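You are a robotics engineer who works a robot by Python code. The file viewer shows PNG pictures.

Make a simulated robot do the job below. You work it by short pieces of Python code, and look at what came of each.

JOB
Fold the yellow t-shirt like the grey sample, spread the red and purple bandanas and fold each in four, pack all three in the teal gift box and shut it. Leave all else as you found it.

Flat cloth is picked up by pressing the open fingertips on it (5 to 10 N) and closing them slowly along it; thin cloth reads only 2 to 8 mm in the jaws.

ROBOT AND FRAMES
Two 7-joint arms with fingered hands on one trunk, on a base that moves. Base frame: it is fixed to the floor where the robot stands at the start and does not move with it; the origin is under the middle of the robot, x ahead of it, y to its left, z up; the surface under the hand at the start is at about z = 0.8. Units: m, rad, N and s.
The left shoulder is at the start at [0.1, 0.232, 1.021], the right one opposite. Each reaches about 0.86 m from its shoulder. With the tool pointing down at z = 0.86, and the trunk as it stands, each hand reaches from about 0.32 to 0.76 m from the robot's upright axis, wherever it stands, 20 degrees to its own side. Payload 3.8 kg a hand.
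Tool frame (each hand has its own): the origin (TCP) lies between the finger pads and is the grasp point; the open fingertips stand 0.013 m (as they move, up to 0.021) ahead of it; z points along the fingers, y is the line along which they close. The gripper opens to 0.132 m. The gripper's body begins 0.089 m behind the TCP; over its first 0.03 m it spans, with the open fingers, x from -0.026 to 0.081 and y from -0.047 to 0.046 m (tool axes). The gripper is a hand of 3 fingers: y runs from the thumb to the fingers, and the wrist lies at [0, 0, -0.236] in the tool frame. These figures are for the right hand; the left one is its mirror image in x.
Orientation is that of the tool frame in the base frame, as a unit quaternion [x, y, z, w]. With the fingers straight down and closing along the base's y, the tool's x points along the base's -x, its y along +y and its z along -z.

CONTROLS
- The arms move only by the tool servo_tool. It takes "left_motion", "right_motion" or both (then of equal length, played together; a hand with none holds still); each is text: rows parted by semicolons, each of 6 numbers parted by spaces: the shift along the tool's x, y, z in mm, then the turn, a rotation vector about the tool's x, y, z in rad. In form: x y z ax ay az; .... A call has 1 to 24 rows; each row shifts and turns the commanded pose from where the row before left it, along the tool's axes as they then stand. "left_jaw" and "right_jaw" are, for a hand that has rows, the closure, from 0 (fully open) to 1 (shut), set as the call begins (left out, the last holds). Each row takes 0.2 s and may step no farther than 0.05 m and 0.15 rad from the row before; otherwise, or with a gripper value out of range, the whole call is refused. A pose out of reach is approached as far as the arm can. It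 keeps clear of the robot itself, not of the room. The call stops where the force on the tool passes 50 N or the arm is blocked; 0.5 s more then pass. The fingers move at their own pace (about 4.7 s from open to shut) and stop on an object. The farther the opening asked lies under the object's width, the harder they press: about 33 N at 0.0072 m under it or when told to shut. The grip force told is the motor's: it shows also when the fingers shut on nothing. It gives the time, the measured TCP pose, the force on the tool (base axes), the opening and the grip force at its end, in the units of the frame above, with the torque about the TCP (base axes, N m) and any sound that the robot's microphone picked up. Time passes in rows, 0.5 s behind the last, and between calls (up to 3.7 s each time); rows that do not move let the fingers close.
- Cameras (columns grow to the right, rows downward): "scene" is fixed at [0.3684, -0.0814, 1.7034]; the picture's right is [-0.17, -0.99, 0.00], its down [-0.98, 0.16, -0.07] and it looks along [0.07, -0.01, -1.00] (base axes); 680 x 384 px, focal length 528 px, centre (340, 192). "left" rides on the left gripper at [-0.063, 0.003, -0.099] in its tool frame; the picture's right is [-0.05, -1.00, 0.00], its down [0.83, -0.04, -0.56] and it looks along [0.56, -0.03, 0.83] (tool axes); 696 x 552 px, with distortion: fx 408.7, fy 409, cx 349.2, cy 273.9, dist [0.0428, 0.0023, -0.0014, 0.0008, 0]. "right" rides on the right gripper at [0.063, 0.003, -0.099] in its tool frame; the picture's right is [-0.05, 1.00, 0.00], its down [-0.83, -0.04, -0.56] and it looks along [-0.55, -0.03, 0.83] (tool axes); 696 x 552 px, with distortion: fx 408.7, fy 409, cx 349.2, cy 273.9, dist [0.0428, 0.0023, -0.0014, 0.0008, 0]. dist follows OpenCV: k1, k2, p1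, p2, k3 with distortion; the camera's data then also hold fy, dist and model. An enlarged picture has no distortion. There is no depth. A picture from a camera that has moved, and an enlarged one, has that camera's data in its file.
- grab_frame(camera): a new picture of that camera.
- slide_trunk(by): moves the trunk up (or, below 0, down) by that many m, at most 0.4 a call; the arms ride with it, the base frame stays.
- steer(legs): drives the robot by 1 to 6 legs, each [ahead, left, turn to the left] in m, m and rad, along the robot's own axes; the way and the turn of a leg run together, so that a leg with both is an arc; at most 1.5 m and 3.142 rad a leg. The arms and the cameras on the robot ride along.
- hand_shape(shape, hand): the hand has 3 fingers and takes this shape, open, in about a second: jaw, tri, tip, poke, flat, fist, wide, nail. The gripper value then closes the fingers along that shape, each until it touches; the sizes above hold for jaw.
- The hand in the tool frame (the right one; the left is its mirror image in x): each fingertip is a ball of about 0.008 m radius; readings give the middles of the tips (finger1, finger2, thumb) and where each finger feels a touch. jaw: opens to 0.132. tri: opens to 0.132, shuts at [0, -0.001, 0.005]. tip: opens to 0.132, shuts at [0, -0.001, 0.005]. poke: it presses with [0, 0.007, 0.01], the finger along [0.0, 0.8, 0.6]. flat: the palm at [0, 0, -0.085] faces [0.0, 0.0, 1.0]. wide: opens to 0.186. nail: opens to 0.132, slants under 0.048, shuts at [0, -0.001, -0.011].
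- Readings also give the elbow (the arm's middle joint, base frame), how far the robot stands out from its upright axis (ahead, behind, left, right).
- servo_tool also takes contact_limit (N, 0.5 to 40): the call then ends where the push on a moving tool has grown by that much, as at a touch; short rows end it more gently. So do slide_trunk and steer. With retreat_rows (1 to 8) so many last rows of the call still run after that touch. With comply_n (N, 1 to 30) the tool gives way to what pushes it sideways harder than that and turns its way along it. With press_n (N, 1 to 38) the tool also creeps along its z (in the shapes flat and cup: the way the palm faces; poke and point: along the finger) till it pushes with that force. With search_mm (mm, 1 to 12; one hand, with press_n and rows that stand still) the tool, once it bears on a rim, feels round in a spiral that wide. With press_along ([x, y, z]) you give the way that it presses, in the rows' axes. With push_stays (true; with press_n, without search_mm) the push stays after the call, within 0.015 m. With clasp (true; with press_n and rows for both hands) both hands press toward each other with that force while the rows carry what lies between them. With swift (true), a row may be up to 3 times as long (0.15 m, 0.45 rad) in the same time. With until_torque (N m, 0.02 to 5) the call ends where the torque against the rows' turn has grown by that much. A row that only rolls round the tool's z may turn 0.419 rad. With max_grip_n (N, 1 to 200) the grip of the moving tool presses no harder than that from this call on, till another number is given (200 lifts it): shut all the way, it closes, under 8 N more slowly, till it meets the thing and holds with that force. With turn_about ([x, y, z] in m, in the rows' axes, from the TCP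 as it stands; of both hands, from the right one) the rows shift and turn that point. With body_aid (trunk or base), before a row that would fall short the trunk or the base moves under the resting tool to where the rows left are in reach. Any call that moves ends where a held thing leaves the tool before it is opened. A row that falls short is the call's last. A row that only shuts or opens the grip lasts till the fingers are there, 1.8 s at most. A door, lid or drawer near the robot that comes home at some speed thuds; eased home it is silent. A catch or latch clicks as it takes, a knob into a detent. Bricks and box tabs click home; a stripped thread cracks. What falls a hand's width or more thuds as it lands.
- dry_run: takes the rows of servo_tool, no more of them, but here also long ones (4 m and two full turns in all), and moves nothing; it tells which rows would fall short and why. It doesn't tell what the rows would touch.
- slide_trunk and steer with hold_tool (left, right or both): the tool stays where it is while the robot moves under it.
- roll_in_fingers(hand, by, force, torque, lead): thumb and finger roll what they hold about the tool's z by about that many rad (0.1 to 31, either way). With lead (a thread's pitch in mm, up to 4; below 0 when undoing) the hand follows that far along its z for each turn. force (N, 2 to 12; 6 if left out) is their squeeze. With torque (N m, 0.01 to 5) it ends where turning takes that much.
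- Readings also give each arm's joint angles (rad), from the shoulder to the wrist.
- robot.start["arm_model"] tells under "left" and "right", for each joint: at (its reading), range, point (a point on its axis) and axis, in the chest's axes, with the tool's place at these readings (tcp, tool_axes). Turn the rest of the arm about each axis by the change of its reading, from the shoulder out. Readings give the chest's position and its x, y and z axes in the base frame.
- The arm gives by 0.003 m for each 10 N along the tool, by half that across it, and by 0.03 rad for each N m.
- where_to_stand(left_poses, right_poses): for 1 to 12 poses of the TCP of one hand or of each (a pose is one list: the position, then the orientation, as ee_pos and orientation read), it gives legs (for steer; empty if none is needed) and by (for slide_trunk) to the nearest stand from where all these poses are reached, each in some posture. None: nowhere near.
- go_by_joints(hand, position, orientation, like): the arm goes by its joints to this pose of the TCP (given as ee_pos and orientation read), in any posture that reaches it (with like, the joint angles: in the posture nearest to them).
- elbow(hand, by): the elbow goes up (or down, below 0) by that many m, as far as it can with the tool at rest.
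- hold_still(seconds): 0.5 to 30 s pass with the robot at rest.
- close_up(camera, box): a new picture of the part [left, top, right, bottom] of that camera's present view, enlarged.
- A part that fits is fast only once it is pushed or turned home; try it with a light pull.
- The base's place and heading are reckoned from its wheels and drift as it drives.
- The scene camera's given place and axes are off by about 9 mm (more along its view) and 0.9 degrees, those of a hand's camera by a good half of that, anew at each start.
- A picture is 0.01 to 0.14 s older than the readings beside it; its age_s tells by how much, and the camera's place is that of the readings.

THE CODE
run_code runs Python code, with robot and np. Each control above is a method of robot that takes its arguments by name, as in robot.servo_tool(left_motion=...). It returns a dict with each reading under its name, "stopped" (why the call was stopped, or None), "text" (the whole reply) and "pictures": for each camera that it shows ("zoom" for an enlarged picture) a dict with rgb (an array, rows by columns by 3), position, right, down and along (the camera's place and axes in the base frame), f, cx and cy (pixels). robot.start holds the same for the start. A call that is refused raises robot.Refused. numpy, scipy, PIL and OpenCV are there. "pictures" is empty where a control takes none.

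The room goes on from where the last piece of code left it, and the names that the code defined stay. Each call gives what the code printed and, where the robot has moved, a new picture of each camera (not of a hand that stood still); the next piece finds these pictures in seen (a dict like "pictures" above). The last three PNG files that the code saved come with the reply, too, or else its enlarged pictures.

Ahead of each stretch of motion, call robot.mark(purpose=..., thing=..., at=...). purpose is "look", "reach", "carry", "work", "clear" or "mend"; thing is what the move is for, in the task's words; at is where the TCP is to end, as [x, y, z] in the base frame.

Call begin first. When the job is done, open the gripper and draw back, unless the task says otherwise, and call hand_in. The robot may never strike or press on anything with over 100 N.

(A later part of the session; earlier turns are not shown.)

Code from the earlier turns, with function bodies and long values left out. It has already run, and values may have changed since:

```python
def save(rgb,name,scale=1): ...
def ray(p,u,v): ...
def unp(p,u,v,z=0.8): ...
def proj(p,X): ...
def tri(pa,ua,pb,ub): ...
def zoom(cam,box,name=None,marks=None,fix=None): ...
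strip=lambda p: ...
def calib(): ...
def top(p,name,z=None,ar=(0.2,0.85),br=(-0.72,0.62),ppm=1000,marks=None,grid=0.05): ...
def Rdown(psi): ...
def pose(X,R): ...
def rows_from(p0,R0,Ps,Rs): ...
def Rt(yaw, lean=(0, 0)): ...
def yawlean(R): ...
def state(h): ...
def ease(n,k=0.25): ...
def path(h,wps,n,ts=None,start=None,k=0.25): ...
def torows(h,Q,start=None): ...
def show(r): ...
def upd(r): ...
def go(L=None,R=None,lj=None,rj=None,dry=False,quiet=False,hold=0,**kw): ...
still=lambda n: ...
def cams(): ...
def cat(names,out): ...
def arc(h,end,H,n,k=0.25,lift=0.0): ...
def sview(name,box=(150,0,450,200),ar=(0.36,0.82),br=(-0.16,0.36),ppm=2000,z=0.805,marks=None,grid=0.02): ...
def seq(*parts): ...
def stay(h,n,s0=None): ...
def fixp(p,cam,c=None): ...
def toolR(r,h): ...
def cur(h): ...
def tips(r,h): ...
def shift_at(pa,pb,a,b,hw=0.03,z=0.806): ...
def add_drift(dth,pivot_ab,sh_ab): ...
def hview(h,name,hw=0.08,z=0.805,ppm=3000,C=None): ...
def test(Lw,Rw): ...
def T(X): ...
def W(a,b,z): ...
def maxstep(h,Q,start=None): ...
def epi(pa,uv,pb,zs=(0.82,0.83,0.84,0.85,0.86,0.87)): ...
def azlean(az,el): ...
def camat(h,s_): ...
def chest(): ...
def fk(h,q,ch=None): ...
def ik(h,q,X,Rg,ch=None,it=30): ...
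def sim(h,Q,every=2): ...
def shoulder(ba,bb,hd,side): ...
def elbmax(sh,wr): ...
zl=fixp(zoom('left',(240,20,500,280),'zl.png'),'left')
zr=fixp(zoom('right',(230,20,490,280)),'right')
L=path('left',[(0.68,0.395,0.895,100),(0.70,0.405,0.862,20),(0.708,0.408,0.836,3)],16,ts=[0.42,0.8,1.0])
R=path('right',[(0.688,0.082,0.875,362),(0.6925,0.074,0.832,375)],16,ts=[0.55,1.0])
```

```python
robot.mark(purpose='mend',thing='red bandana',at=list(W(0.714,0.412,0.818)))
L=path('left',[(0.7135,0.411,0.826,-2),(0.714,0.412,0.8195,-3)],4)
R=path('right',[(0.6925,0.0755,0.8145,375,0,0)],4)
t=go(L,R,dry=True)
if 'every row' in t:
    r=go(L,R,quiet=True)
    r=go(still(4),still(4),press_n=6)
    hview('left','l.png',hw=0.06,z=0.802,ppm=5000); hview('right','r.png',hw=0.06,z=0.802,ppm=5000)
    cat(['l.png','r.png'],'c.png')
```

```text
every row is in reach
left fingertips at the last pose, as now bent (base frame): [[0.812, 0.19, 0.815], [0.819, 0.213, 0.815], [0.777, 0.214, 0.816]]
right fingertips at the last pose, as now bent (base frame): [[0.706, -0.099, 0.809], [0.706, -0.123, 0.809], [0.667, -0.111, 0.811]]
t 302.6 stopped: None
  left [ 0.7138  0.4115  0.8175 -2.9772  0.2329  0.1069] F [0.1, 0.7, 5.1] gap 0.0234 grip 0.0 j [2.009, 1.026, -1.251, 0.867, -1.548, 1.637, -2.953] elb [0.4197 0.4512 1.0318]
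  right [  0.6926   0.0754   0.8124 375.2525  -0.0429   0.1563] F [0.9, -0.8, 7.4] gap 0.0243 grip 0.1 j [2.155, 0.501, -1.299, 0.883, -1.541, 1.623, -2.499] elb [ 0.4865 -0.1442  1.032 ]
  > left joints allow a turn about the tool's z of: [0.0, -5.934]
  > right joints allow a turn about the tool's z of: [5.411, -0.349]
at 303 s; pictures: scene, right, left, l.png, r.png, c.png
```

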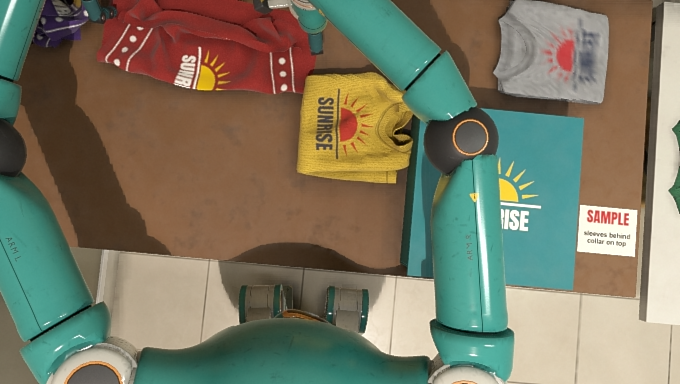

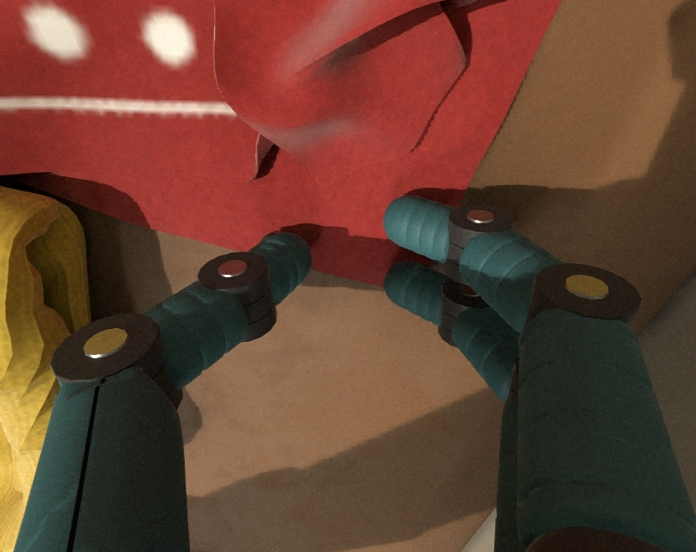

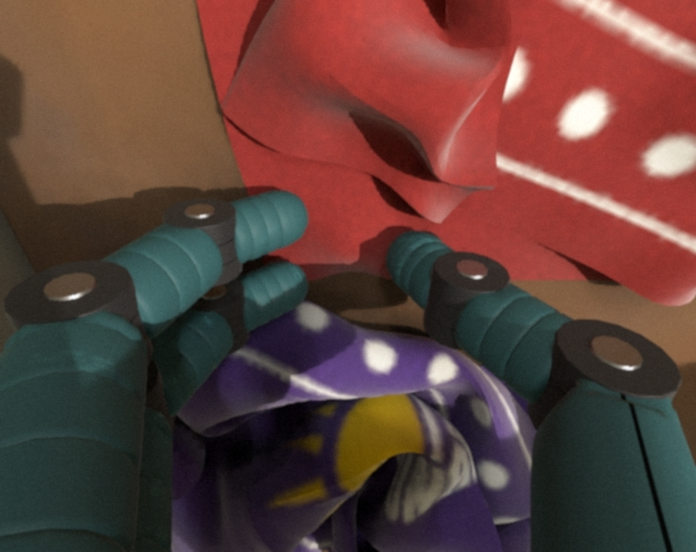

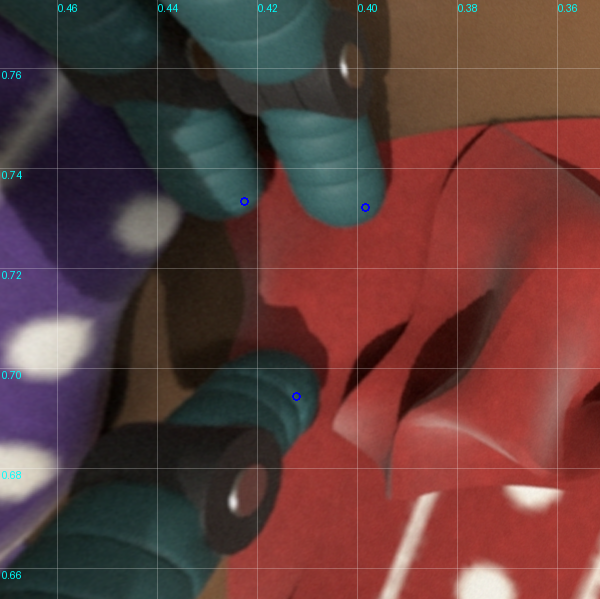

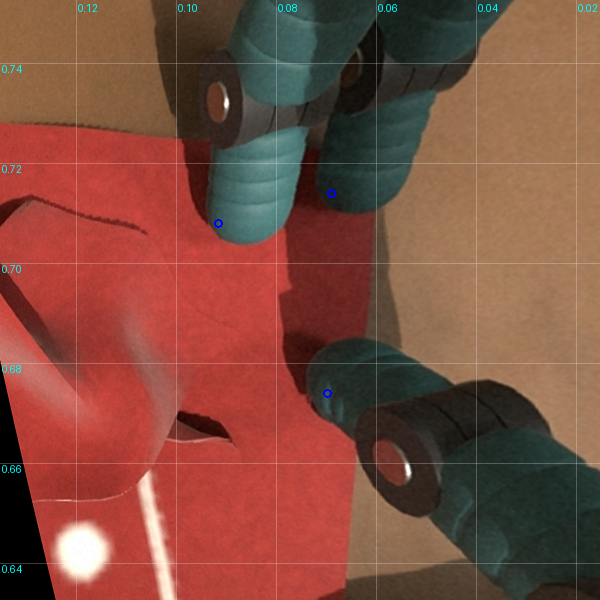

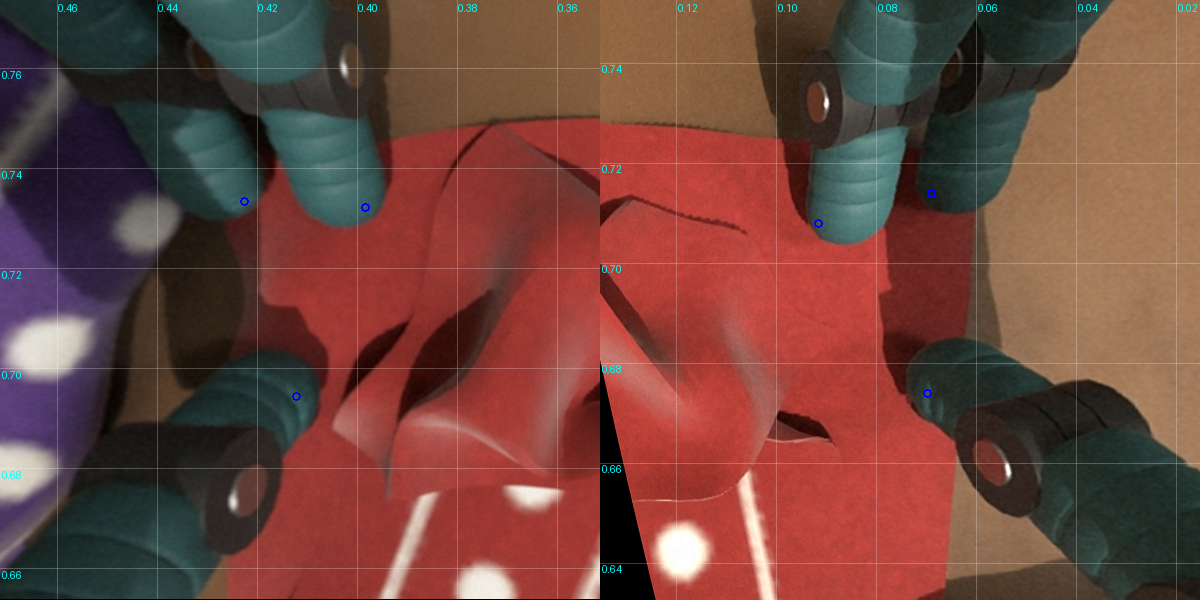

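```python
rows='; '.join(['0 -1.5 0 0 0 0']*4+['0 0 0 0 0 0']*3)
r=go(rows,rows,lj=1,rj=1,press_n=6,quiet=True)
show(r)
robot.mark(purpose='mend',thing='red bandana',at=list(W(0.69,0.405,0.87)))
L=path('left',[(0.703,0.409,0.84,0),(0.69,0.402,0.875,4,5,0)],5)
R=path('right',[(0.686,0.077,0.835,372),(0.68,0.082,0.87,366,5,0)],5)
r=go(L,R)
```

```text
t 304.5 stopped: None
  left [ 0.7085  0.4112  0.818  -3.1372  0.3222  0.0347] F [1.2, -1.3, 7.7] gap 0.0 grip 22.8 j [2.0, 1.052, -1.246, 0.92, -1.545, 1.635, -2.929] elb [0.4158 0.4585 1.0319]
  right [  0.6864   0.0748   0.8123 375.4146  -0.299    0.1698] F [0.1, 0.8, 5.6] gap 0.0 grip 32.9 j [2.15, 0.52, -1.297, 0.932, -1.539, 1.625, -2.471] elb [ 0.487  -0.1504  1.0311]
  > left joints allow a turn about the tool's z of: [0.0, -5.934]
  > right joints allow a turn about the tool's z of: [5.411, -0.524]
t 306.1 stopped: None
  left [0.6898 0.4024 0.8707 4.1305 4.5145 0.0378] F [-0.1, 0.5, -0.2] gap 0.0 grip 32.9 j [2.046, 1.183, -1.204, 1.164, -1.532, 1.662, -2.67] elb [0.392  0.4881 1.056 ]
  right [  0.6801   0.081    0.867  365.8334   4.8645   0.0053] F [0.9, 0.1, -0.4] gap 0.0 grip 32.5 j [2.231, 0.576, -1.281, 1.066, -1.552, 1.653, -2.206] elb [ 0.4852 -0.1621  1.0629]
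  > left joints allow a turn about the tool's z of: [0.175, -5.585]
  > right joints allow a turn about the tool's z of: [5.236, -0.698]
at 306 s; pictures: scene, right, left
```

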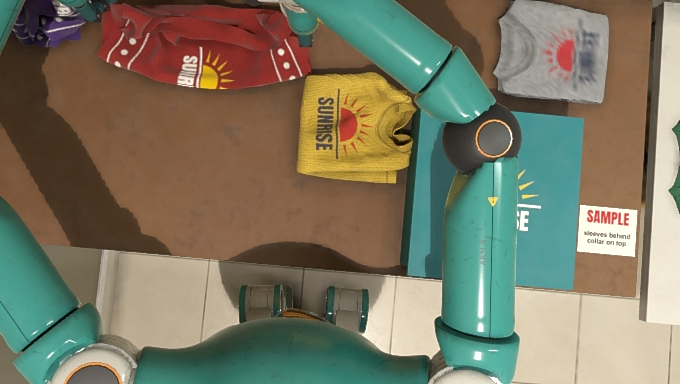

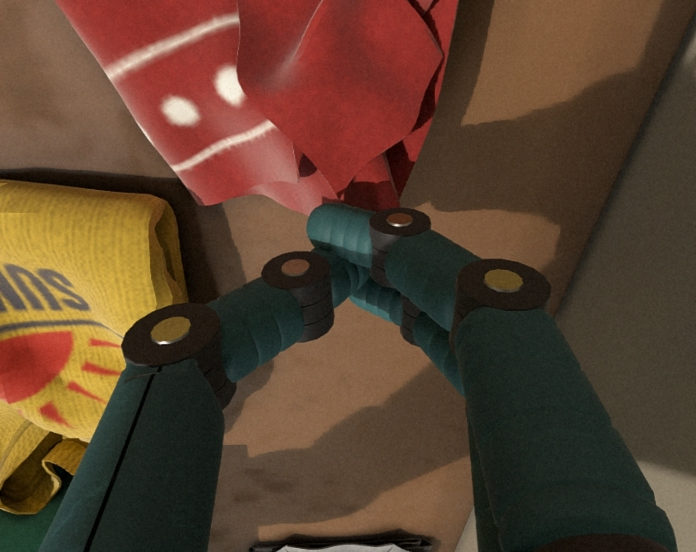

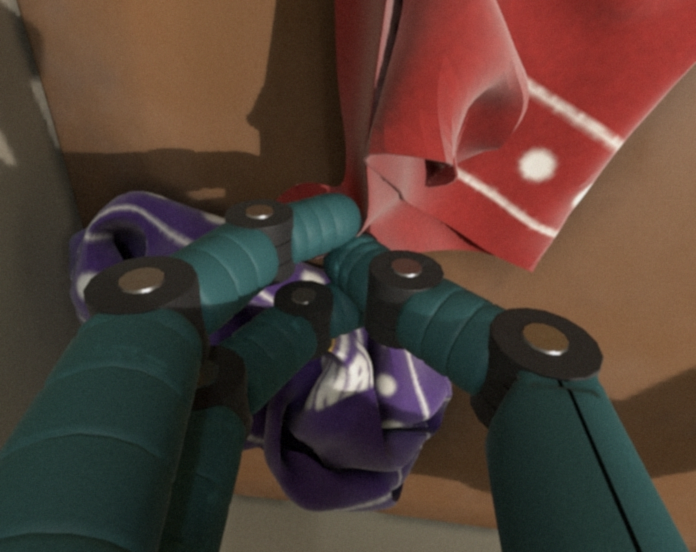

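```python
L=path('left',[(0.675,0.412,1.0,6,20,0),(0.665,0.428,1.165,8,36,3)],12)
R=path('right',[(0.672,0.09,1.0,358,20,3),(0.665,0.106,1.165,352,36,8)],12)
print(maxstep('left',L),maxstep('right',R))
t=go(L,R,dry=True)
sim('left',L,4); sim('right',R,4)
L2=path('left',[(0.62,0.428,1.09,8,28,3),(0.49,0.428,0.96,8,8,3),(0.365,0.428,0.835,8,-8,0)],16,start=L[-1])
R2=path('right',[(0.62,0.106,1.09,352,28,6),(0.49,0.106,0.96,352,8,3),(0.365,0.106,0.83,352,-8,0)],16,start=R[-1])
sim('left',seq(L,L2),3); sim('right',seq(R,R2),3)
```

```text
(np.float64(30.072785038968373), np.float64(0.06258610069336482)) (np.float64(30.365727391254765), np.float64(0.06882354248365889))
every row is in reach
left fingertips at the last pose, as now bent (base frame): [[0.759, 0.223, 1.164], [0.751, 0.248, 1.16], [0.754, 0.236, 1.162]]
right fingertips at the last pose, as now bent (base frame): [[0.671, -0.061, 1.163], [0.672, -0.087, 1.162], [0.669, -0.073, 1.163]]
0 [0.689 0.403 0.878] elb [0.386 0.494 1.059] wr [0.666 0.403 1.114] q [ 2.05  1.2  -1.2   1.19 -1.53  1.66 -2.66] err 0.0001
4 [0.676 0.411 0.988] elb [0.347 0.522 1.097] wr [0.6   0.411 1.212] q [ 2.17  1.36 -1.11  1.39 -1.56  1.66 -2.56] err 0.0
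8 [0.668 0.422 1.107] elb [0.33  0.522 1.133] wr [0.546 0.416 1.31 ] q [ 2.35  1.4  -1.05  1.38 -1.63  1.72 -2.56] err 0.0
11 [0.665 0.428 1.165] elb [0.329 0.513 1.153] wr [0.526 0.416 1.356] q [ 2.46  1.37 -1.04  1.31 -1.69  1.76 -2.59] err 0.0001
0 [0.68  0.081 0.875] elb [ 0.486 -0.162  1.067] wr [0.656 0.081 1.11 ] q [ 2.24  0.59 -1.28  1.09 -1.56  1.65 -2.18] err 0.0
4 [0.673 0.089 0.986] elb [ 0.472 -0.179  1.124] wr [0.598 0.078 1.21 ] q [ 2.4   0.67 -1.23  1.25 -1.6   1.67 -1.96] err 0.0
8 [0.667 0.1   1.107] elb [ 0.447 -0.175  1.18 ] wr [0.547 0.076 1.309] q [ 2.58  0.69 -1.19  1.23 -1.66  1.69 -1.87] err 0.0
11 [0.665 0.106 1.165] elb [ 0.432 -0.166  1.204] wr [0.527 0.075 1.354] q [ 2.67  0.67 -1.17  1.15 -1.69  1.69 -1.88] err 0.0001
0 [0.689 0.403 0.878] elb [0.386 0.494 1.059] wr [0.666 0.403 1.114] q [ 2.05  1.2  -1.2   1.19 -1.53  1.66 -2.66] err 0.0001
3 [0.679 0.409 0.958] elb [0.356 0.518 1.088] wr [0.617 0.409 1.186] q [ 2.14  1.33 -1.14  1.36 -1.55  1.66 -2.57] err 0.0
6 [0.671 0.416 1.047] elb [0.336 0.526 1.115] wr [0.572 0.415 1.262] q [ 2.26  1.4  -1.08  1.4  -1.58  1.69 -2.55] err 0.0
9 [0.666 0.425 1.136] elb [0.329 0.518 1.143] wr [0.536 0.416 1.333] q [ 2.41  1.39 -1.04  1.35 -1.66  1.74 -2.57] err 0.0
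12 [0.662 0.428 1.159] elb [0.327 0.516 1.151] wr [0.525 0.416 1.351] q [ 2.45  1.39 -1.04  1.33 -1.68  1.76 -2.58] err 0.0001
15 [0.62  0.428 1.09 ] elb [0.301 0.545 1.127] wr [0.509 0.416 1.298] q [ 2.33  1.52 -1.04  1.57 -1.56  1.77 -2.47] err 0.0
18 [0.55  0.428 1.016] elb [0.262 0.571 1.111] wr [0.482 0.416 1.242] q [ 2.21  1.67 -1.06  1.81 -1.4   1.79 -2.36] err 0.0
21 [0.475 0.428 0.945] elb [0.219 0.588 1.103] wr [0.451 0.416 1.18 ] q [ 2.1   1.81 -1.11  2.04 -1.27  1.75 -2.29] err 0.0
24 [0.403 0.428 0.873] elb [0.175 0.597 1.101] wr [0.417 0.422 1.109] q [ 1.98  1.96 -1.21  2.24 -1.21  1.62 -2.28] err 0.0
27 [0.365 0.428 0.835] elb [0.154 0.598 1.103] wr [0.398 0.428 1.069] q [ 1.91  2.03 -1.29  2.33 -1.21  1.54 -2.3 ] err 0.0001
0 [0.68  0.081 0.875] elb [ 0.486 -0.162  1.067] wr [0.656 0.081 1.11 ] q [ 2.24  0.59 -1.28  1.09 -1.56  1.65 -2.18] err 0.0
3 [0.674 0.087 0.956] elb [ 0.477 -0.177  1.109] wr [0.612 0.079 1.184] q [ 2.36  0.66 -1.24  1.23 -1.59  1.67 -2.  ] err 0.0
6 [0.67  0.094 1.046] elb [ 0.461 -0.179  1.153] wr [0.571 0.077 1.26 ] q [ 2.49  0.69 -1.21  1.26 -1.63  1.69 -1.9 ] err 0.0
9 [0.666 0.103 1.136] elb [ 0.44  -0.171  1.192] wr [0.536 0.076 1.332] q [ 2.62  0.68 -1.18  1.2  -1.67  1.7  -1.87] err 0.0
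12 [0.662 0.106 1.159] elb [ 0.433 -0.168  1.202] wr [0.525 0.076 1.35 ] q [ 2.66  0.67 -1.17  1.18 -1.68  1.7  -1.86] err 0.0001
15 [0.62  0.106 1.089] elb [ 0.448 -0.185  1.177] wr [0.509 0.082 1.297] q [ 2.57  0.72 -1.16  1.4  -1.6   1.74 -1.69] err 0.0
18 [0.549 0.106 1.015] elb [ 0.462 -0.195  1.148] wr [0.481 0.089 1.241] q [ 2.46  0.73 -1.14  1.63 -1.45  1.77 -1.47] err 0.0
21 [0.474 0.106 0.943] elb [ 0.475 -0.196  1.114] wr [0.45  0.095 1.178] q [ 2.35  0.72 -1.14  1.83 -1.33  1.73 -1.27] err 0.0
24 [0.402 0.106 0.87 ] elb [ 0.486 -0.187  1.071] wr [0.417 0.102 1.105] q [ 2.23  0.66 -1.18  1.99 -1.3   1.63 -1.1 ] err 0.0
27 [0.365 0.106 0.83 ] elb [ 0.489 -0.178  1.045] wr [0.398 0.106 1.064] q [ 2.16  0.62 -1.23  2.06 -1.32  1.57 -1.02] err 0.0001
at 306 s; pictures: scene
```

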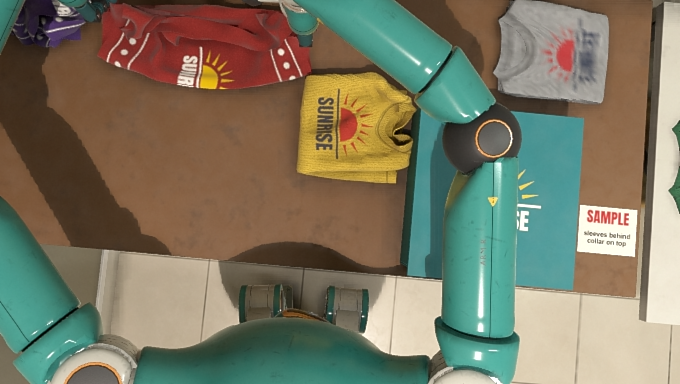

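```python
robot.mark(purpose='mend',thing='red bandana',at=list(W(0.675,0.428,1.165)))
L=path('left',[(0.678,0.412,1.0,6,20,0),(0.675,0.428,1.165,8,36,3)],12)
R=path('right',[(0.676,0.09,1.0,358,20,3),(0.675,0.106,1.165,352,36,8)],12)
t=go(L,R,dry=True)
if 'every row' in t: r=go(L,R)
```

```text
every row is in reach
left fingertips at the last pose, as now bent (base frame): [[0.769, 0.22, 1.165], [0.76, 0.245, 1.16], [0.763, 0.233, 1.162]]
right fingertips at the last pose, as now bent (base frame): [[0.681, -0.063, 1.164], [0.682, -0.089, 1.162], [0.678, -0.075, 1.164]]
t 309.0 stopped: None
  left [ 0.6744  0.4268  1.1659  7.9906 36.1485  3.0275] F [-0.2, -0.1, -0.8] gap 0.0 grip 32.9 j [2.461, 1.347, -1.035, 1.267, -1.709, 1.752, -2.611] elb [0.3367 0.5055 1.1531]
  right [  0.6741   0.1073   1.1654 352.0907  36.0899   8.0708] F [0.7, -0.1, -0.3] gap 0.0 grip 32.7 j [2.667, 0.651, -1.169, 1.108, -1.703, 1.684, -1.909] elb [ 0.4312 -0.1619  1.202 ]
  > left joints allow a turn about the tool's z of: [0.349, -5.585]
  > right joints allow a turn about the tool's z of: [5.061, -1.047]
at 309 s; pictures: scene, right, left
```

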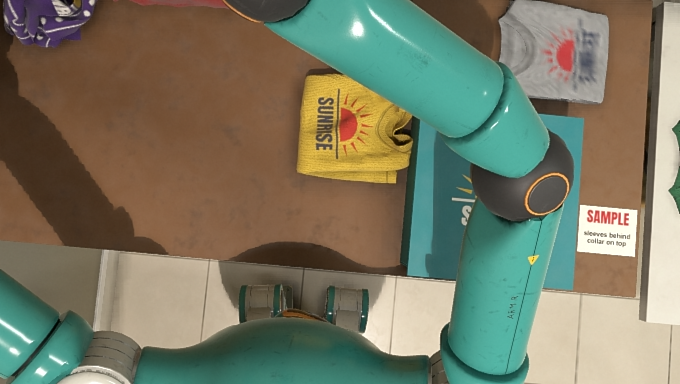

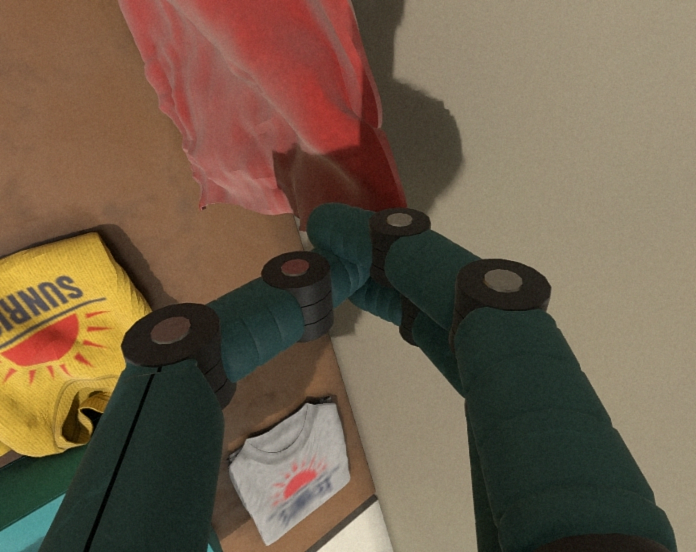

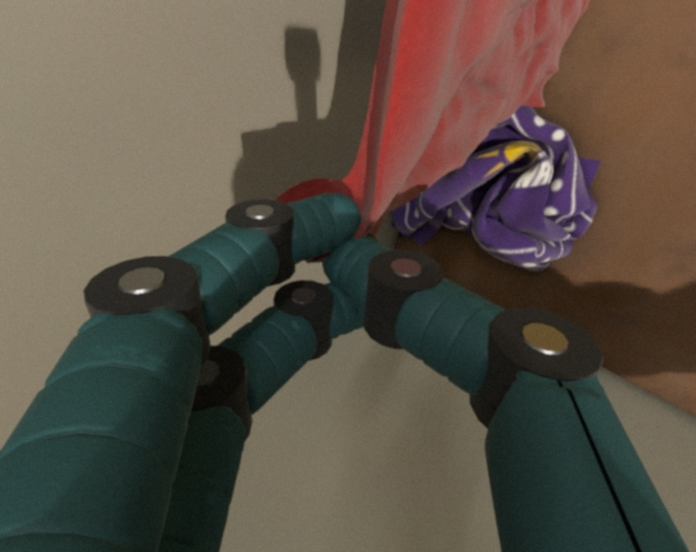

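```python
zs=fixp(zoom('scene',(100,0,280,60),'zs.png'),'scene')
zr=fixp(zoom('right',(100,0,420,260),'zr.png'),'right')
zl=fixp(zoom('left',(360,0,640,230),'zl.png'),'left')
```

```text
at 311 s; pictures: zs.png, zr.png, zl.png
```

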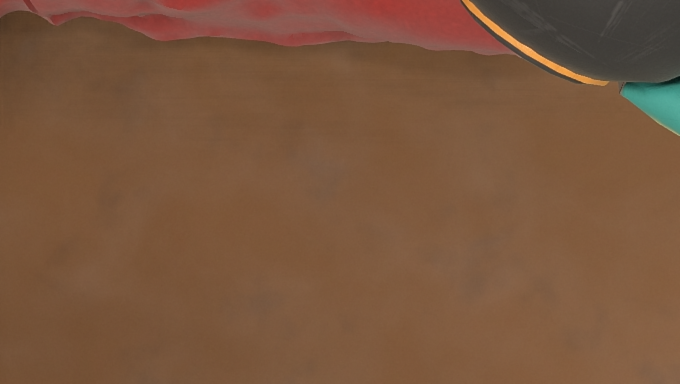

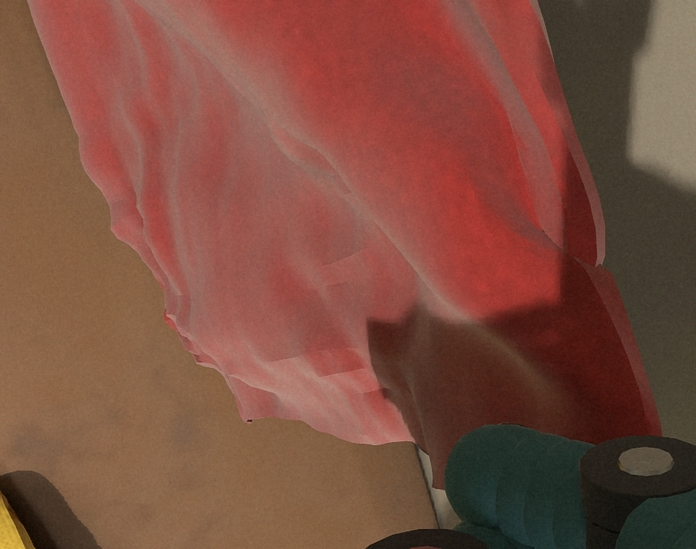

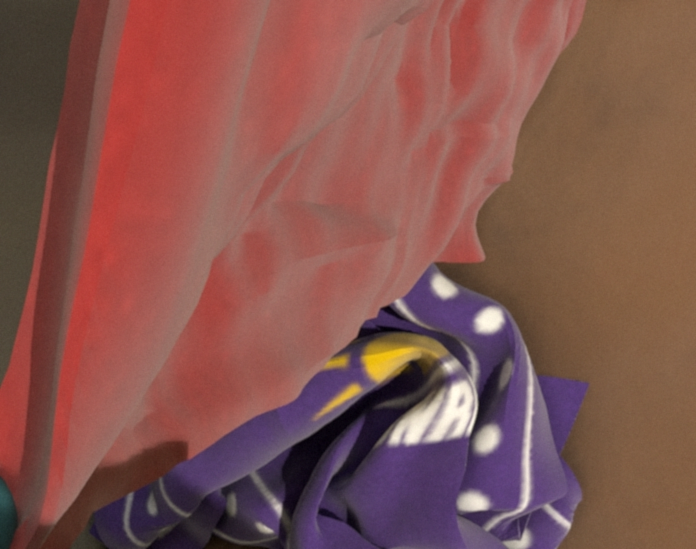

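```python
for uv in [(55,24),(30,10),(15,10)]: print(uv,tri(zs,uv,zl,(485,261)))
for z in (0.81,0.83,0.85,0.87,0.89):
    print(z,T(unp(zr,248,421,z)).round(3),T(unp(zl,485,261,z)).round(3),T(unp(zs,300,45,z)).round(3))
```

```text
(55, 24) (array([0.8036, 0.237 , 0.7618]), np.float64(0.009600627942427206))
(30, 10) (array([0.7953, 0.2337, 0.7986]), np.float64(0.006983631451507008))
(15, 10) (array([0.7911, 0.2337, 0.8126]), np.float64(0.0026108907794554523))
0.81 [0.73  0.066 0.81 ] [0.702 0.433 0.81 ] [0.702 0.303 0.81 ]
0.83 [0.725 0.07  0.83 ] [0.699 0.43  0.83 ] [0.694 0.297 0.83 ]
0.85 [0.72  0.073 0.85 ] [0.695 0.427 0.85 ] [0.687 0.29  0.85 ]
0.87 [0.715 0.077 0.87 ] [0.692 0.423 0.87 ] [0.679 0.284 0.87 ]
0.89 [0.711 0.081 0.89 ] [0.689 0.42  0.89 ] [0.672 0.277 0.89 ]
at 311 s; pictures: none, as the robot has not moved
```

```python
robot.mark(purpose='work',thing='red bandana',at=list(W(0.365,0.445,0.832)))
L=path('left',[(0.63,0.444,1.105,8,29,3),(0.495,0.445,0.96,8,8,3),(0.365,0.445,0.834,8,-8,0)],18)
R=path('right',[(0.63,0.123,1.105,352,29,6),(0.495,0.124,0.958,352,8,3),(0.365,0.124,0.83,352,-8,0)],18)
print(maxstep('left',L),maxstep('right',R))
t=go(L,R,dry=True)
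sim('left',L,6)
if 'every row' in t:
    r=go(L,R)
    sview('s.png',box=(60,0,400,260),ar=(0.26,0.76),br=(0.0,0.56),ppm=1600)
```

```text
(np.float64(31.159804235585305), np.float64(0.059473271307369666)) (np.float64(31.261134016538815), np.float64(0.059685257811288715))
every row is in reach
left fingertips at the last pose, as now bent (base frame): [[0.472, 0.322, 0.828], [0.465, 0.348, 0.834], [0.468, 0.335, 0.832]]
right fingertips at the last pose, as now bent (base frame): [[0.386, 0.035, 0.827], [0.385, 0.009, 0.824], [0.384, 0.023, 0.828]]
0 [0.671 0.428 1.162] elb [0.333 0.509 1.152] wr [0.534 0.417 1.353] q [ 2.45  1.36 -1.03  1.28 -1.7   1.76 -2.61] err 0.0
6 [0.571 0.445 1.039] elb [0.269 0.567 1.114] wr [0.492 0.432 1.261] q [ 2.23  1.64 -1.04  1.7  -1.45  1.8  -2.44] err 0.0
12 [0.441 0.445 0.906] elb [0.188 0.595 1.101] wr [0.437 0.435 1.142] q [ 2.02  1.92 -1.16  2.12 -1.24  1.68 -2.34] err 0.0
17 [0.365 0.445 0.834] elb [0.143 0.598 1.104] wr [0.398 0.445 1.068] q [ 1.89  2.06 -1.3   2.3  -1.22  1.53 -2.37] err 0.0001
t 315.4 stopped: None
  left [ 0.365   0.4473  0.8334  7.8513 -8.3382  0.2712] F [0.2, 0.3, 0.5] gap 0.0 grip 32.6 j [1.908, 2.061, -1.316, 2.299, -1.227, 1.543, -2.379] elb [0.146  0.5977 1.104 ]
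  right [  0.3659   0.1239   0.8292 351.9343  -7.8023  -0.0134] F [0.7, -0.2, 0.0] gap 0.0 grip 33.0 j [2.173, 0.567, -1.234, 2.007, -1.328, 1.569, -1.018] elb [ 0.4876 -0.1634  1.0441]
  > left joints allow a turn about the tool's z of: [0.524, -5.411]
  > right joints allow a turn about the tool's z of: [4.538, -1.92]
at 316 s; pictures: scene, right, left, s.png
```

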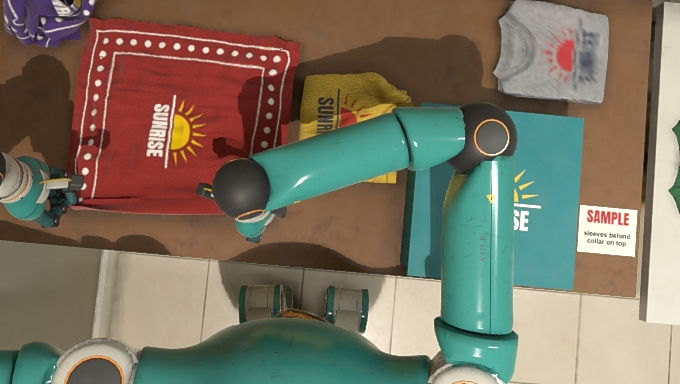

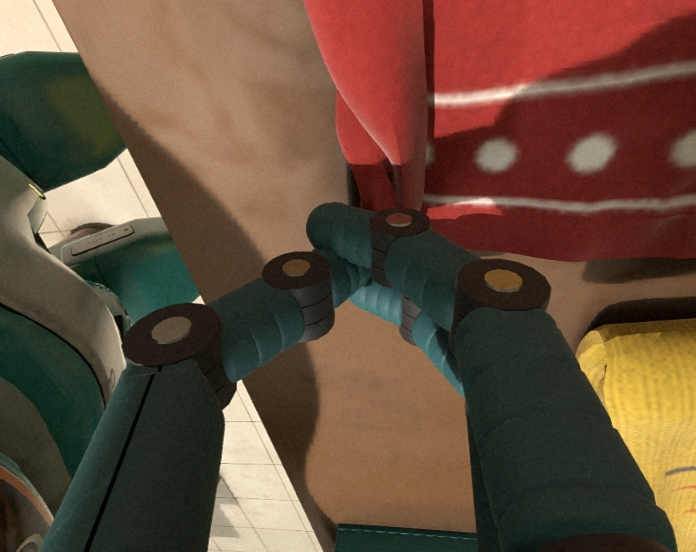

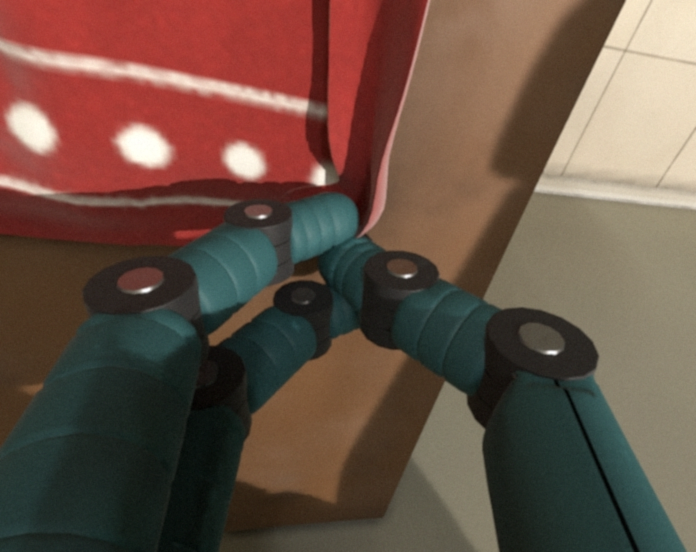

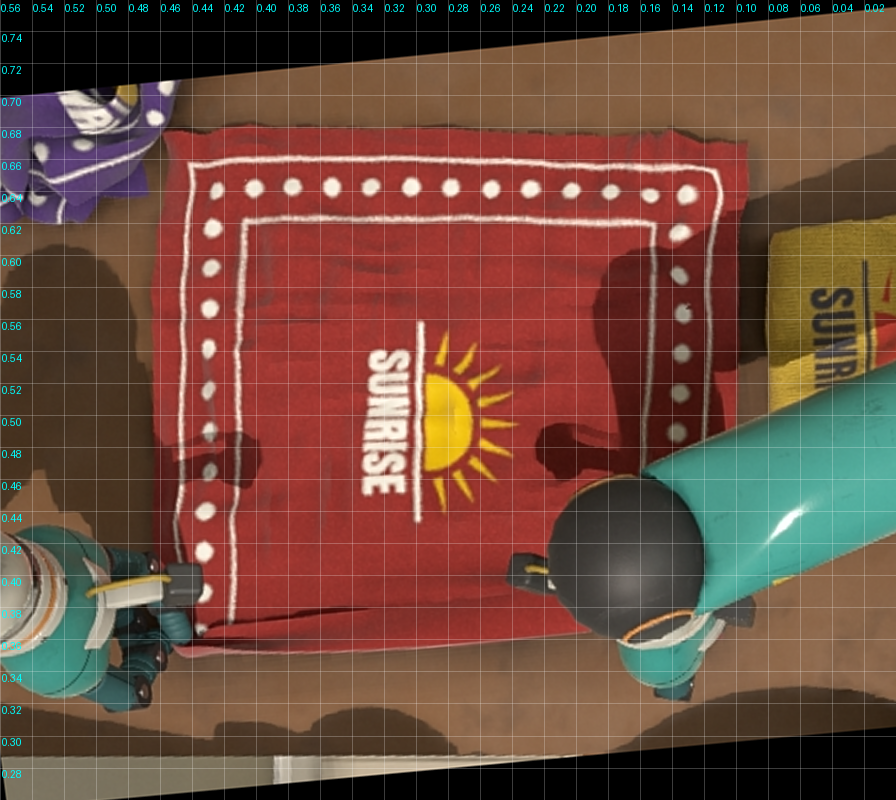

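```python
robot.mark(purpose='clear',thing='red bandana',at=list(W(0.335,0.446,0.84)))
L=path('left',[(0.335,0.446,0.829,5,-6,0)],6,k=0.2)
R=path('right',[(0.335,0.123,0.824,355,-6,0)],6,k=0.2)
t=go(L,R,dry=True)
L2=path('left',[(0.36,0.446,0.875,4,-4,0),(0.44,0.445,0.875,2,0,0),(0.492,0.443,0.836,0,0,0)],9,start=L[-1])
R2=path('right',[(0.36,0.123,0.87,356,-4,0),(0.44,0.122,0.87,358,0,0),(0.490,0.121,0.831,360,0,0)],9,start=R[-1])
t2=go(seq(L,L2),seq(R,R2),dry=True)
sim('left',seq(L,L2),5)
```

```text
every row is in reach
left fingertips at the last pose, as now bent (base frame): [[0.443, 0.329, 0.824], [0.436, 0.354, 0.829], [0.44, 0.342, 0.827]]
right fingertips at the last pose, as now bent (base frame): [[0.355, 0.042, 0.822], [0.356, 0.016, 0.818], [0.354, 0.03, 0.823]]
every row is in reach
left fingertips at the last pose, as now bent (base frame): [[0.593, 0.284, 0.832], [0.588, 0.31, 0.836], [0.591, 0.297, 0.835]]
right fingertips at the last pose, as now bent (base frame): [[0.503, -0.001, 0.829], [0.507, -0.027, 0.826], [0.503, -0.013, 0.83]]
0 [0.362 0.447 0.833] elb [0.14  0.598 1.105] wr [0.395 0.446 1.067] q [ 1.91  2.07 -1.32  2.31 -1.23  1.53 -2.39] err 0.0
5 [0.335 0.446 0.829] elb [0.104 0.593 1.111] wr [0.36  0.446 1.064] q [ 1.91  2.19 -1.34  2.42 -1.24  1.47 -2.44] err 0.0001
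10 [0.42  0.445 0.875] elb [0.164 0.598 1.102] wr [0.421 0.445 1.111] q [ 1.97  1.99 -1.23  2.19 -1.23  1.58 -2.47] err 0.0
14 [0.492 0.443 0.836] elb [0.232 0.59  1.083] wr [0.492 0.443 1.072] q [ 1.92  1.78 -1.28  1.99 -1.35  1.51 -2.53] err 0.0002
at 316 s; pictures: scene
```

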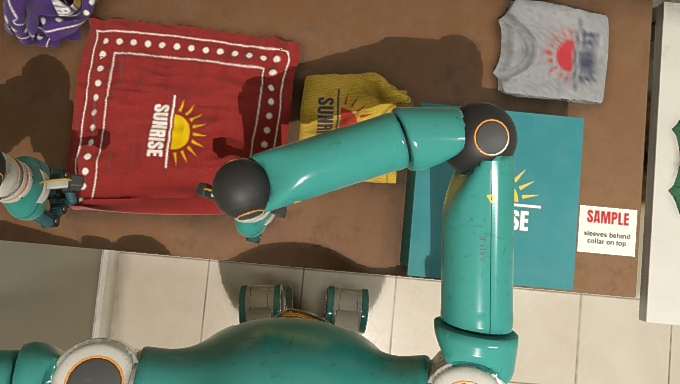

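```python
r=go(L,R,lj=0.825,rj=0.825,quiet=True)
robot.mark(purpose='reach',thing='red bandana',at=list(W(0.492,0.443,0.836)))
L2=path('left',[(0.355,0.446,0.872,4,-4,0),(0.44,0.445,0.875,2,0,0),(0.492,0.443,0.836,0,0,0)],9)
R2=path('right',[(0.355,0.123,0.867,356,-4,0),(0.44,0.122,0.87,358,0,0),(0.490,0.121,0.831,360,0,0)],9)
r=go(L2,R2)
hview('left','l.png',hw=0.07,z=0.802,ppm=4000); hview('right','r.png',hw=0.07,z=0.802,ppm=4000)
cat(['l.png','r.png'],'c.png')
sview('s.png',box=(60,0,400,260),ar=(0.26,0.76),br=(0.0,0.56),ppm=1600)
```

```text
t 319.4 stopped: None
  left [ 0.4929  0.4419  0.8355 -0.2727 -0.2303 -0.1123] F [-0.2, 0.5, 0.3] gap 0.0224 grip 0.0 j [1.922, 1.773, -1.283, 1.979, -1.342, 1.513, -2.534] elb [0.2354 0.5887 1.0829]
  right [  0.4901   0.1221   0.8311 360.1396   0.0912  -0.0693] F [0.6, -0.3, -0.1] gap 0.024 grip 0.0 j [2.168, 0.614, -1.253, 1.744, -1.468, 1.634, -1.475] elb [ 0.4876 -0.1789  1.046 ]
  > left joints allow a turn about the tool's z of: [0.349, -5.411]
  > right joints allow a turn about the tool's z of: [4.538, -1.396]
at 319 s; pictures: scene, right, left, r.png, c.png, s.png
```

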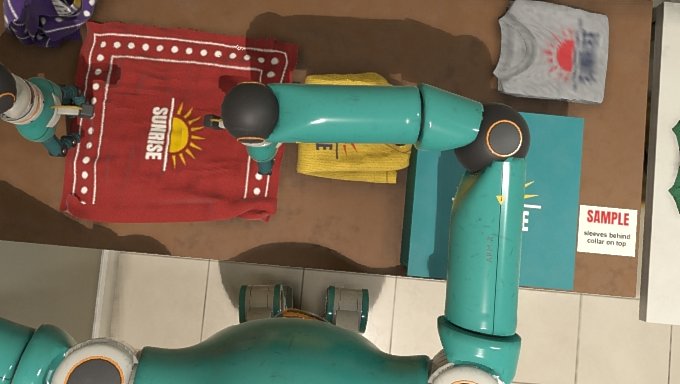

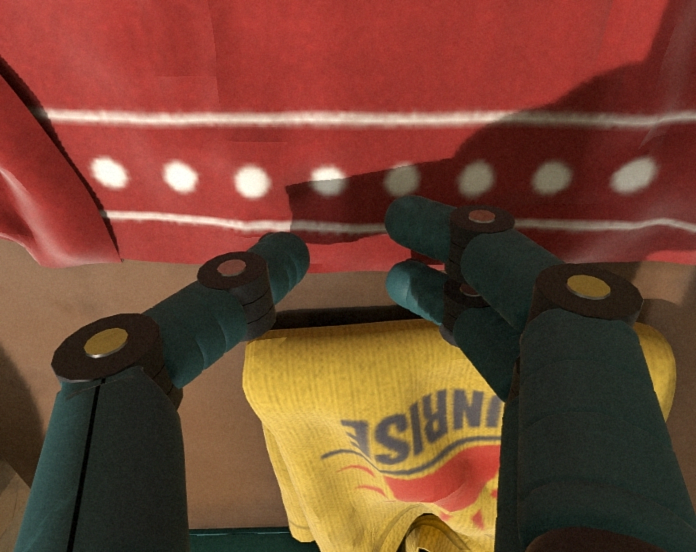

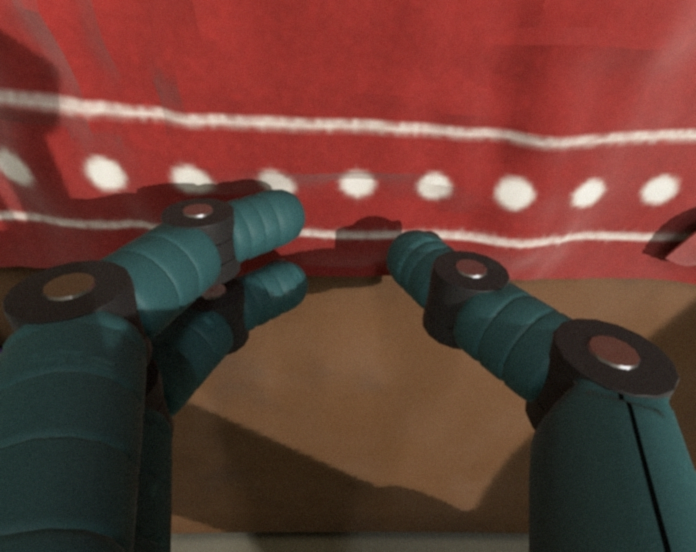

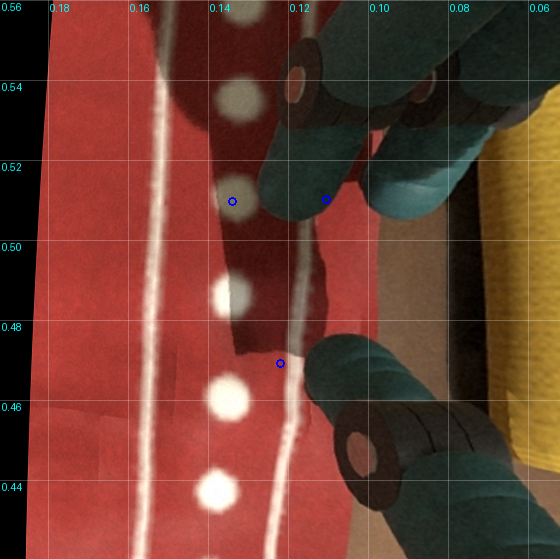

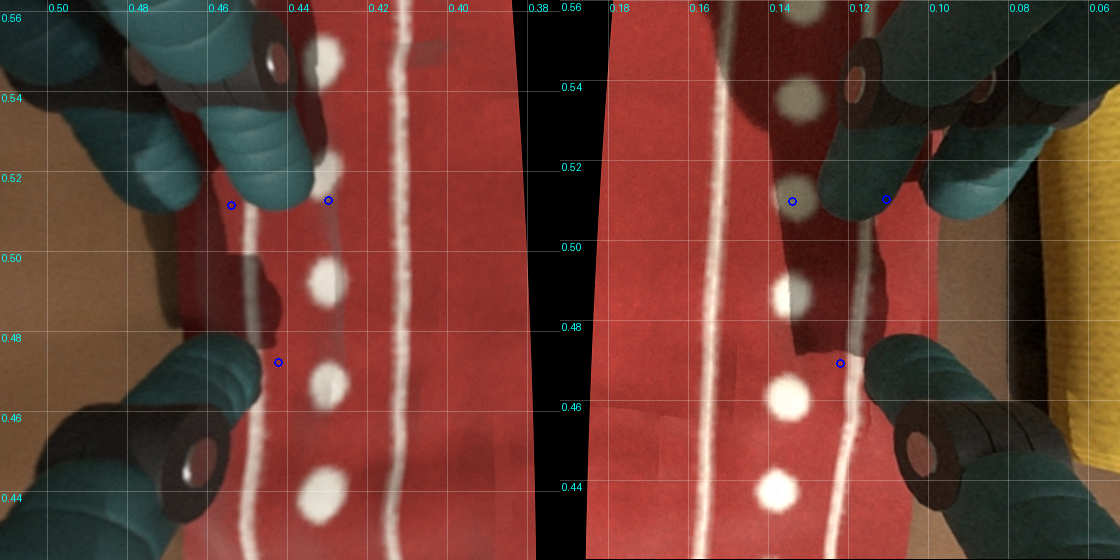

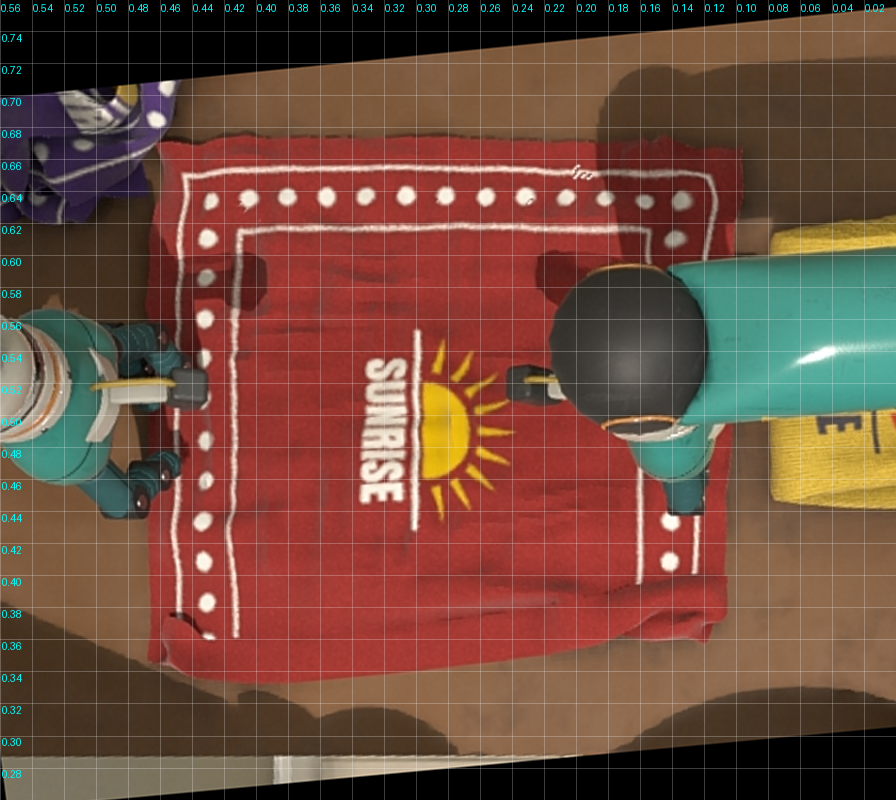

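```python
robot.mark(purpose='work',thing='red bandana',at=list(W(0.492,0.444,0.818)))
L=path('left',[(0.4925,0.444,0.8195,0,0,0)],3)
R=path('right',[(0.4865,0.120,0.8145,360,0,0)],3)
r=go(L,R,quiet=True)
r=go(still(3),still(3),press_n=6,quiet=True); print(state('left'),state('right'),r['left_force'],r['right_force'])
r=go(still(6),still(6),lj=1,rj=1,press_n=6,quiet=True); print(state('left'),state('right'),r['left_grasp_force'],r['right_grasp_force'])
robot.mark(purpose='work',thing='red bandana',at=list(W(0.492,0.443,0.88)))
L=path('left',[(0.492,0.443,0.885,0,0,0)],5)
R=path('right',[(0.488,0.121,0.88,360,0,0)],5)
r=go(L,R)
```

```text
[ 0.4917  0.4437  0.8176 -0.2727  0.5033 -0.0966] [  0.4861   0.1198   0.813  359.9791   0.1388   0.1822] [-0.2, 1.0, 6.5] [0.5, -0.5, 7.0]
[ 0.4923  0.4437  0.8171 -0.1814  0.6636 -0.0747] [  0.4862   0.1197   0.8132 359.9791   0.1388   0.1822] 33.3 33.0
t 326.3 stopped: None
  left [ 0.4921  0.4436  0.8827  0.2092 -0.1386 -0.1827] F [-0.1, 0.2, 0.4] gap 0.0 grip 32.6 j [1.967, 1.777, -1.19, 1.939, -1.285, 1.642, -2.538] elb [0.235  0.5876 1.0889]
  right [  0.488    0.1207   0.8769 359.9791  -0.4122   0.026 ] F [0.5, -0.2, -0.3] gap 0.0 grip 33.3 j [2.231, 0.625, -1.194, 1.714, -1.389, 1.703, -1.482] elb [ 0.4852 -0.1776  1.0681]
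  > left joints allow a turn about the tool's z of: [0.349, -5.411]
  > right joints allow a turn about the tool's z of: [4.887, -1.396]
at 326 s; pictures: scene, right, left
```

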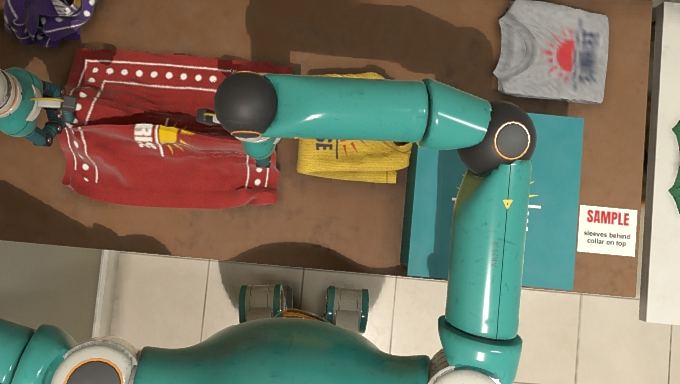

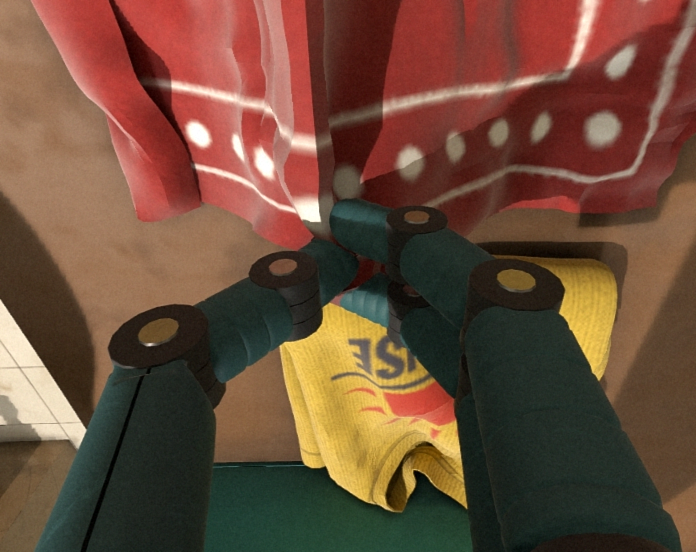

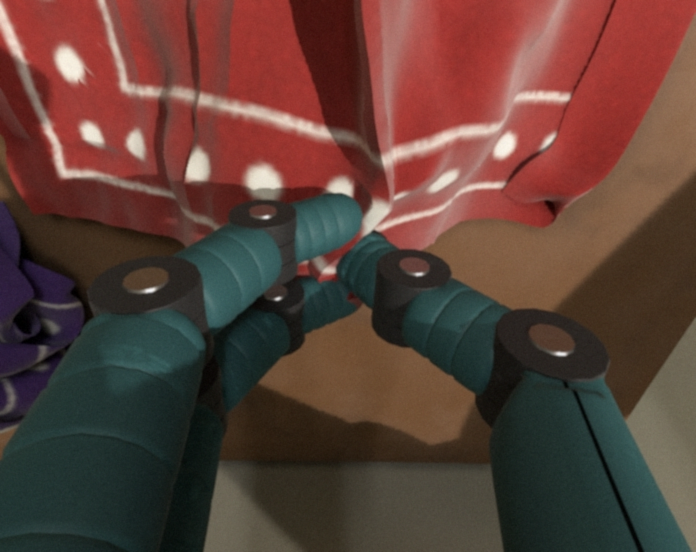

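```python
robot.mark(purpose='work',thing='red bandana',at=list(W(0.56,0.441,1.025)))
L=path('left',[(0.505,0.443,0.97,0,4,0),(0.56,0.441,1.025,0,14,0)],8)
R=path('right',[(0.503,0.118,0.966,360,4,0),(0.56,0.115,1.021,360,14,0)],8)
t=go(L,R,dry=True)
if 'every row' in t: r=go(L,R)
```

```text
every row is in reach
left fingertips at the last pose, as now bent (base frame): [[0.658, 0.263, 1.021], [0.661, 0.287, 1.022], [0.653, 0.277, 1.02]]
right fingertips at the last pose, as now bent (base frame): [[0.576, -0.026, 1.016], [0.57, -0.049, 1.017], [0.566, -0.036, 1.018]]
t 328.5 stopped: None
  left [ 0.5604  0.4403  1.0248 -0.0606 13.8118  0.3044] F [0.1, 0.1, -0.6] gap 0.0 grip 32.6 j [2.192, 1.621, -1.023, 1.667, -1.377, 1.847, -2.585] elb [0.2773 0.5648 1.1101]
  right [  0.5595   0.1148   1.0208 360.1012  14.1508  -0.3676] F [0.1, 0.0, -0.4] gap 0.0 grip 32.6 j [2.564, 0.665, -1.272, 1.457, -1.367, 1.772, -1.709] elb [ 0.4498 -0.1695  1.172 ]
  > left joints allow a turn about the tool's z of: [0.349, -5.585]
  > right joints allow a turn about the tool's z of: [4.887, -1.222]
at 329 s; pictures: scene, right, left
```

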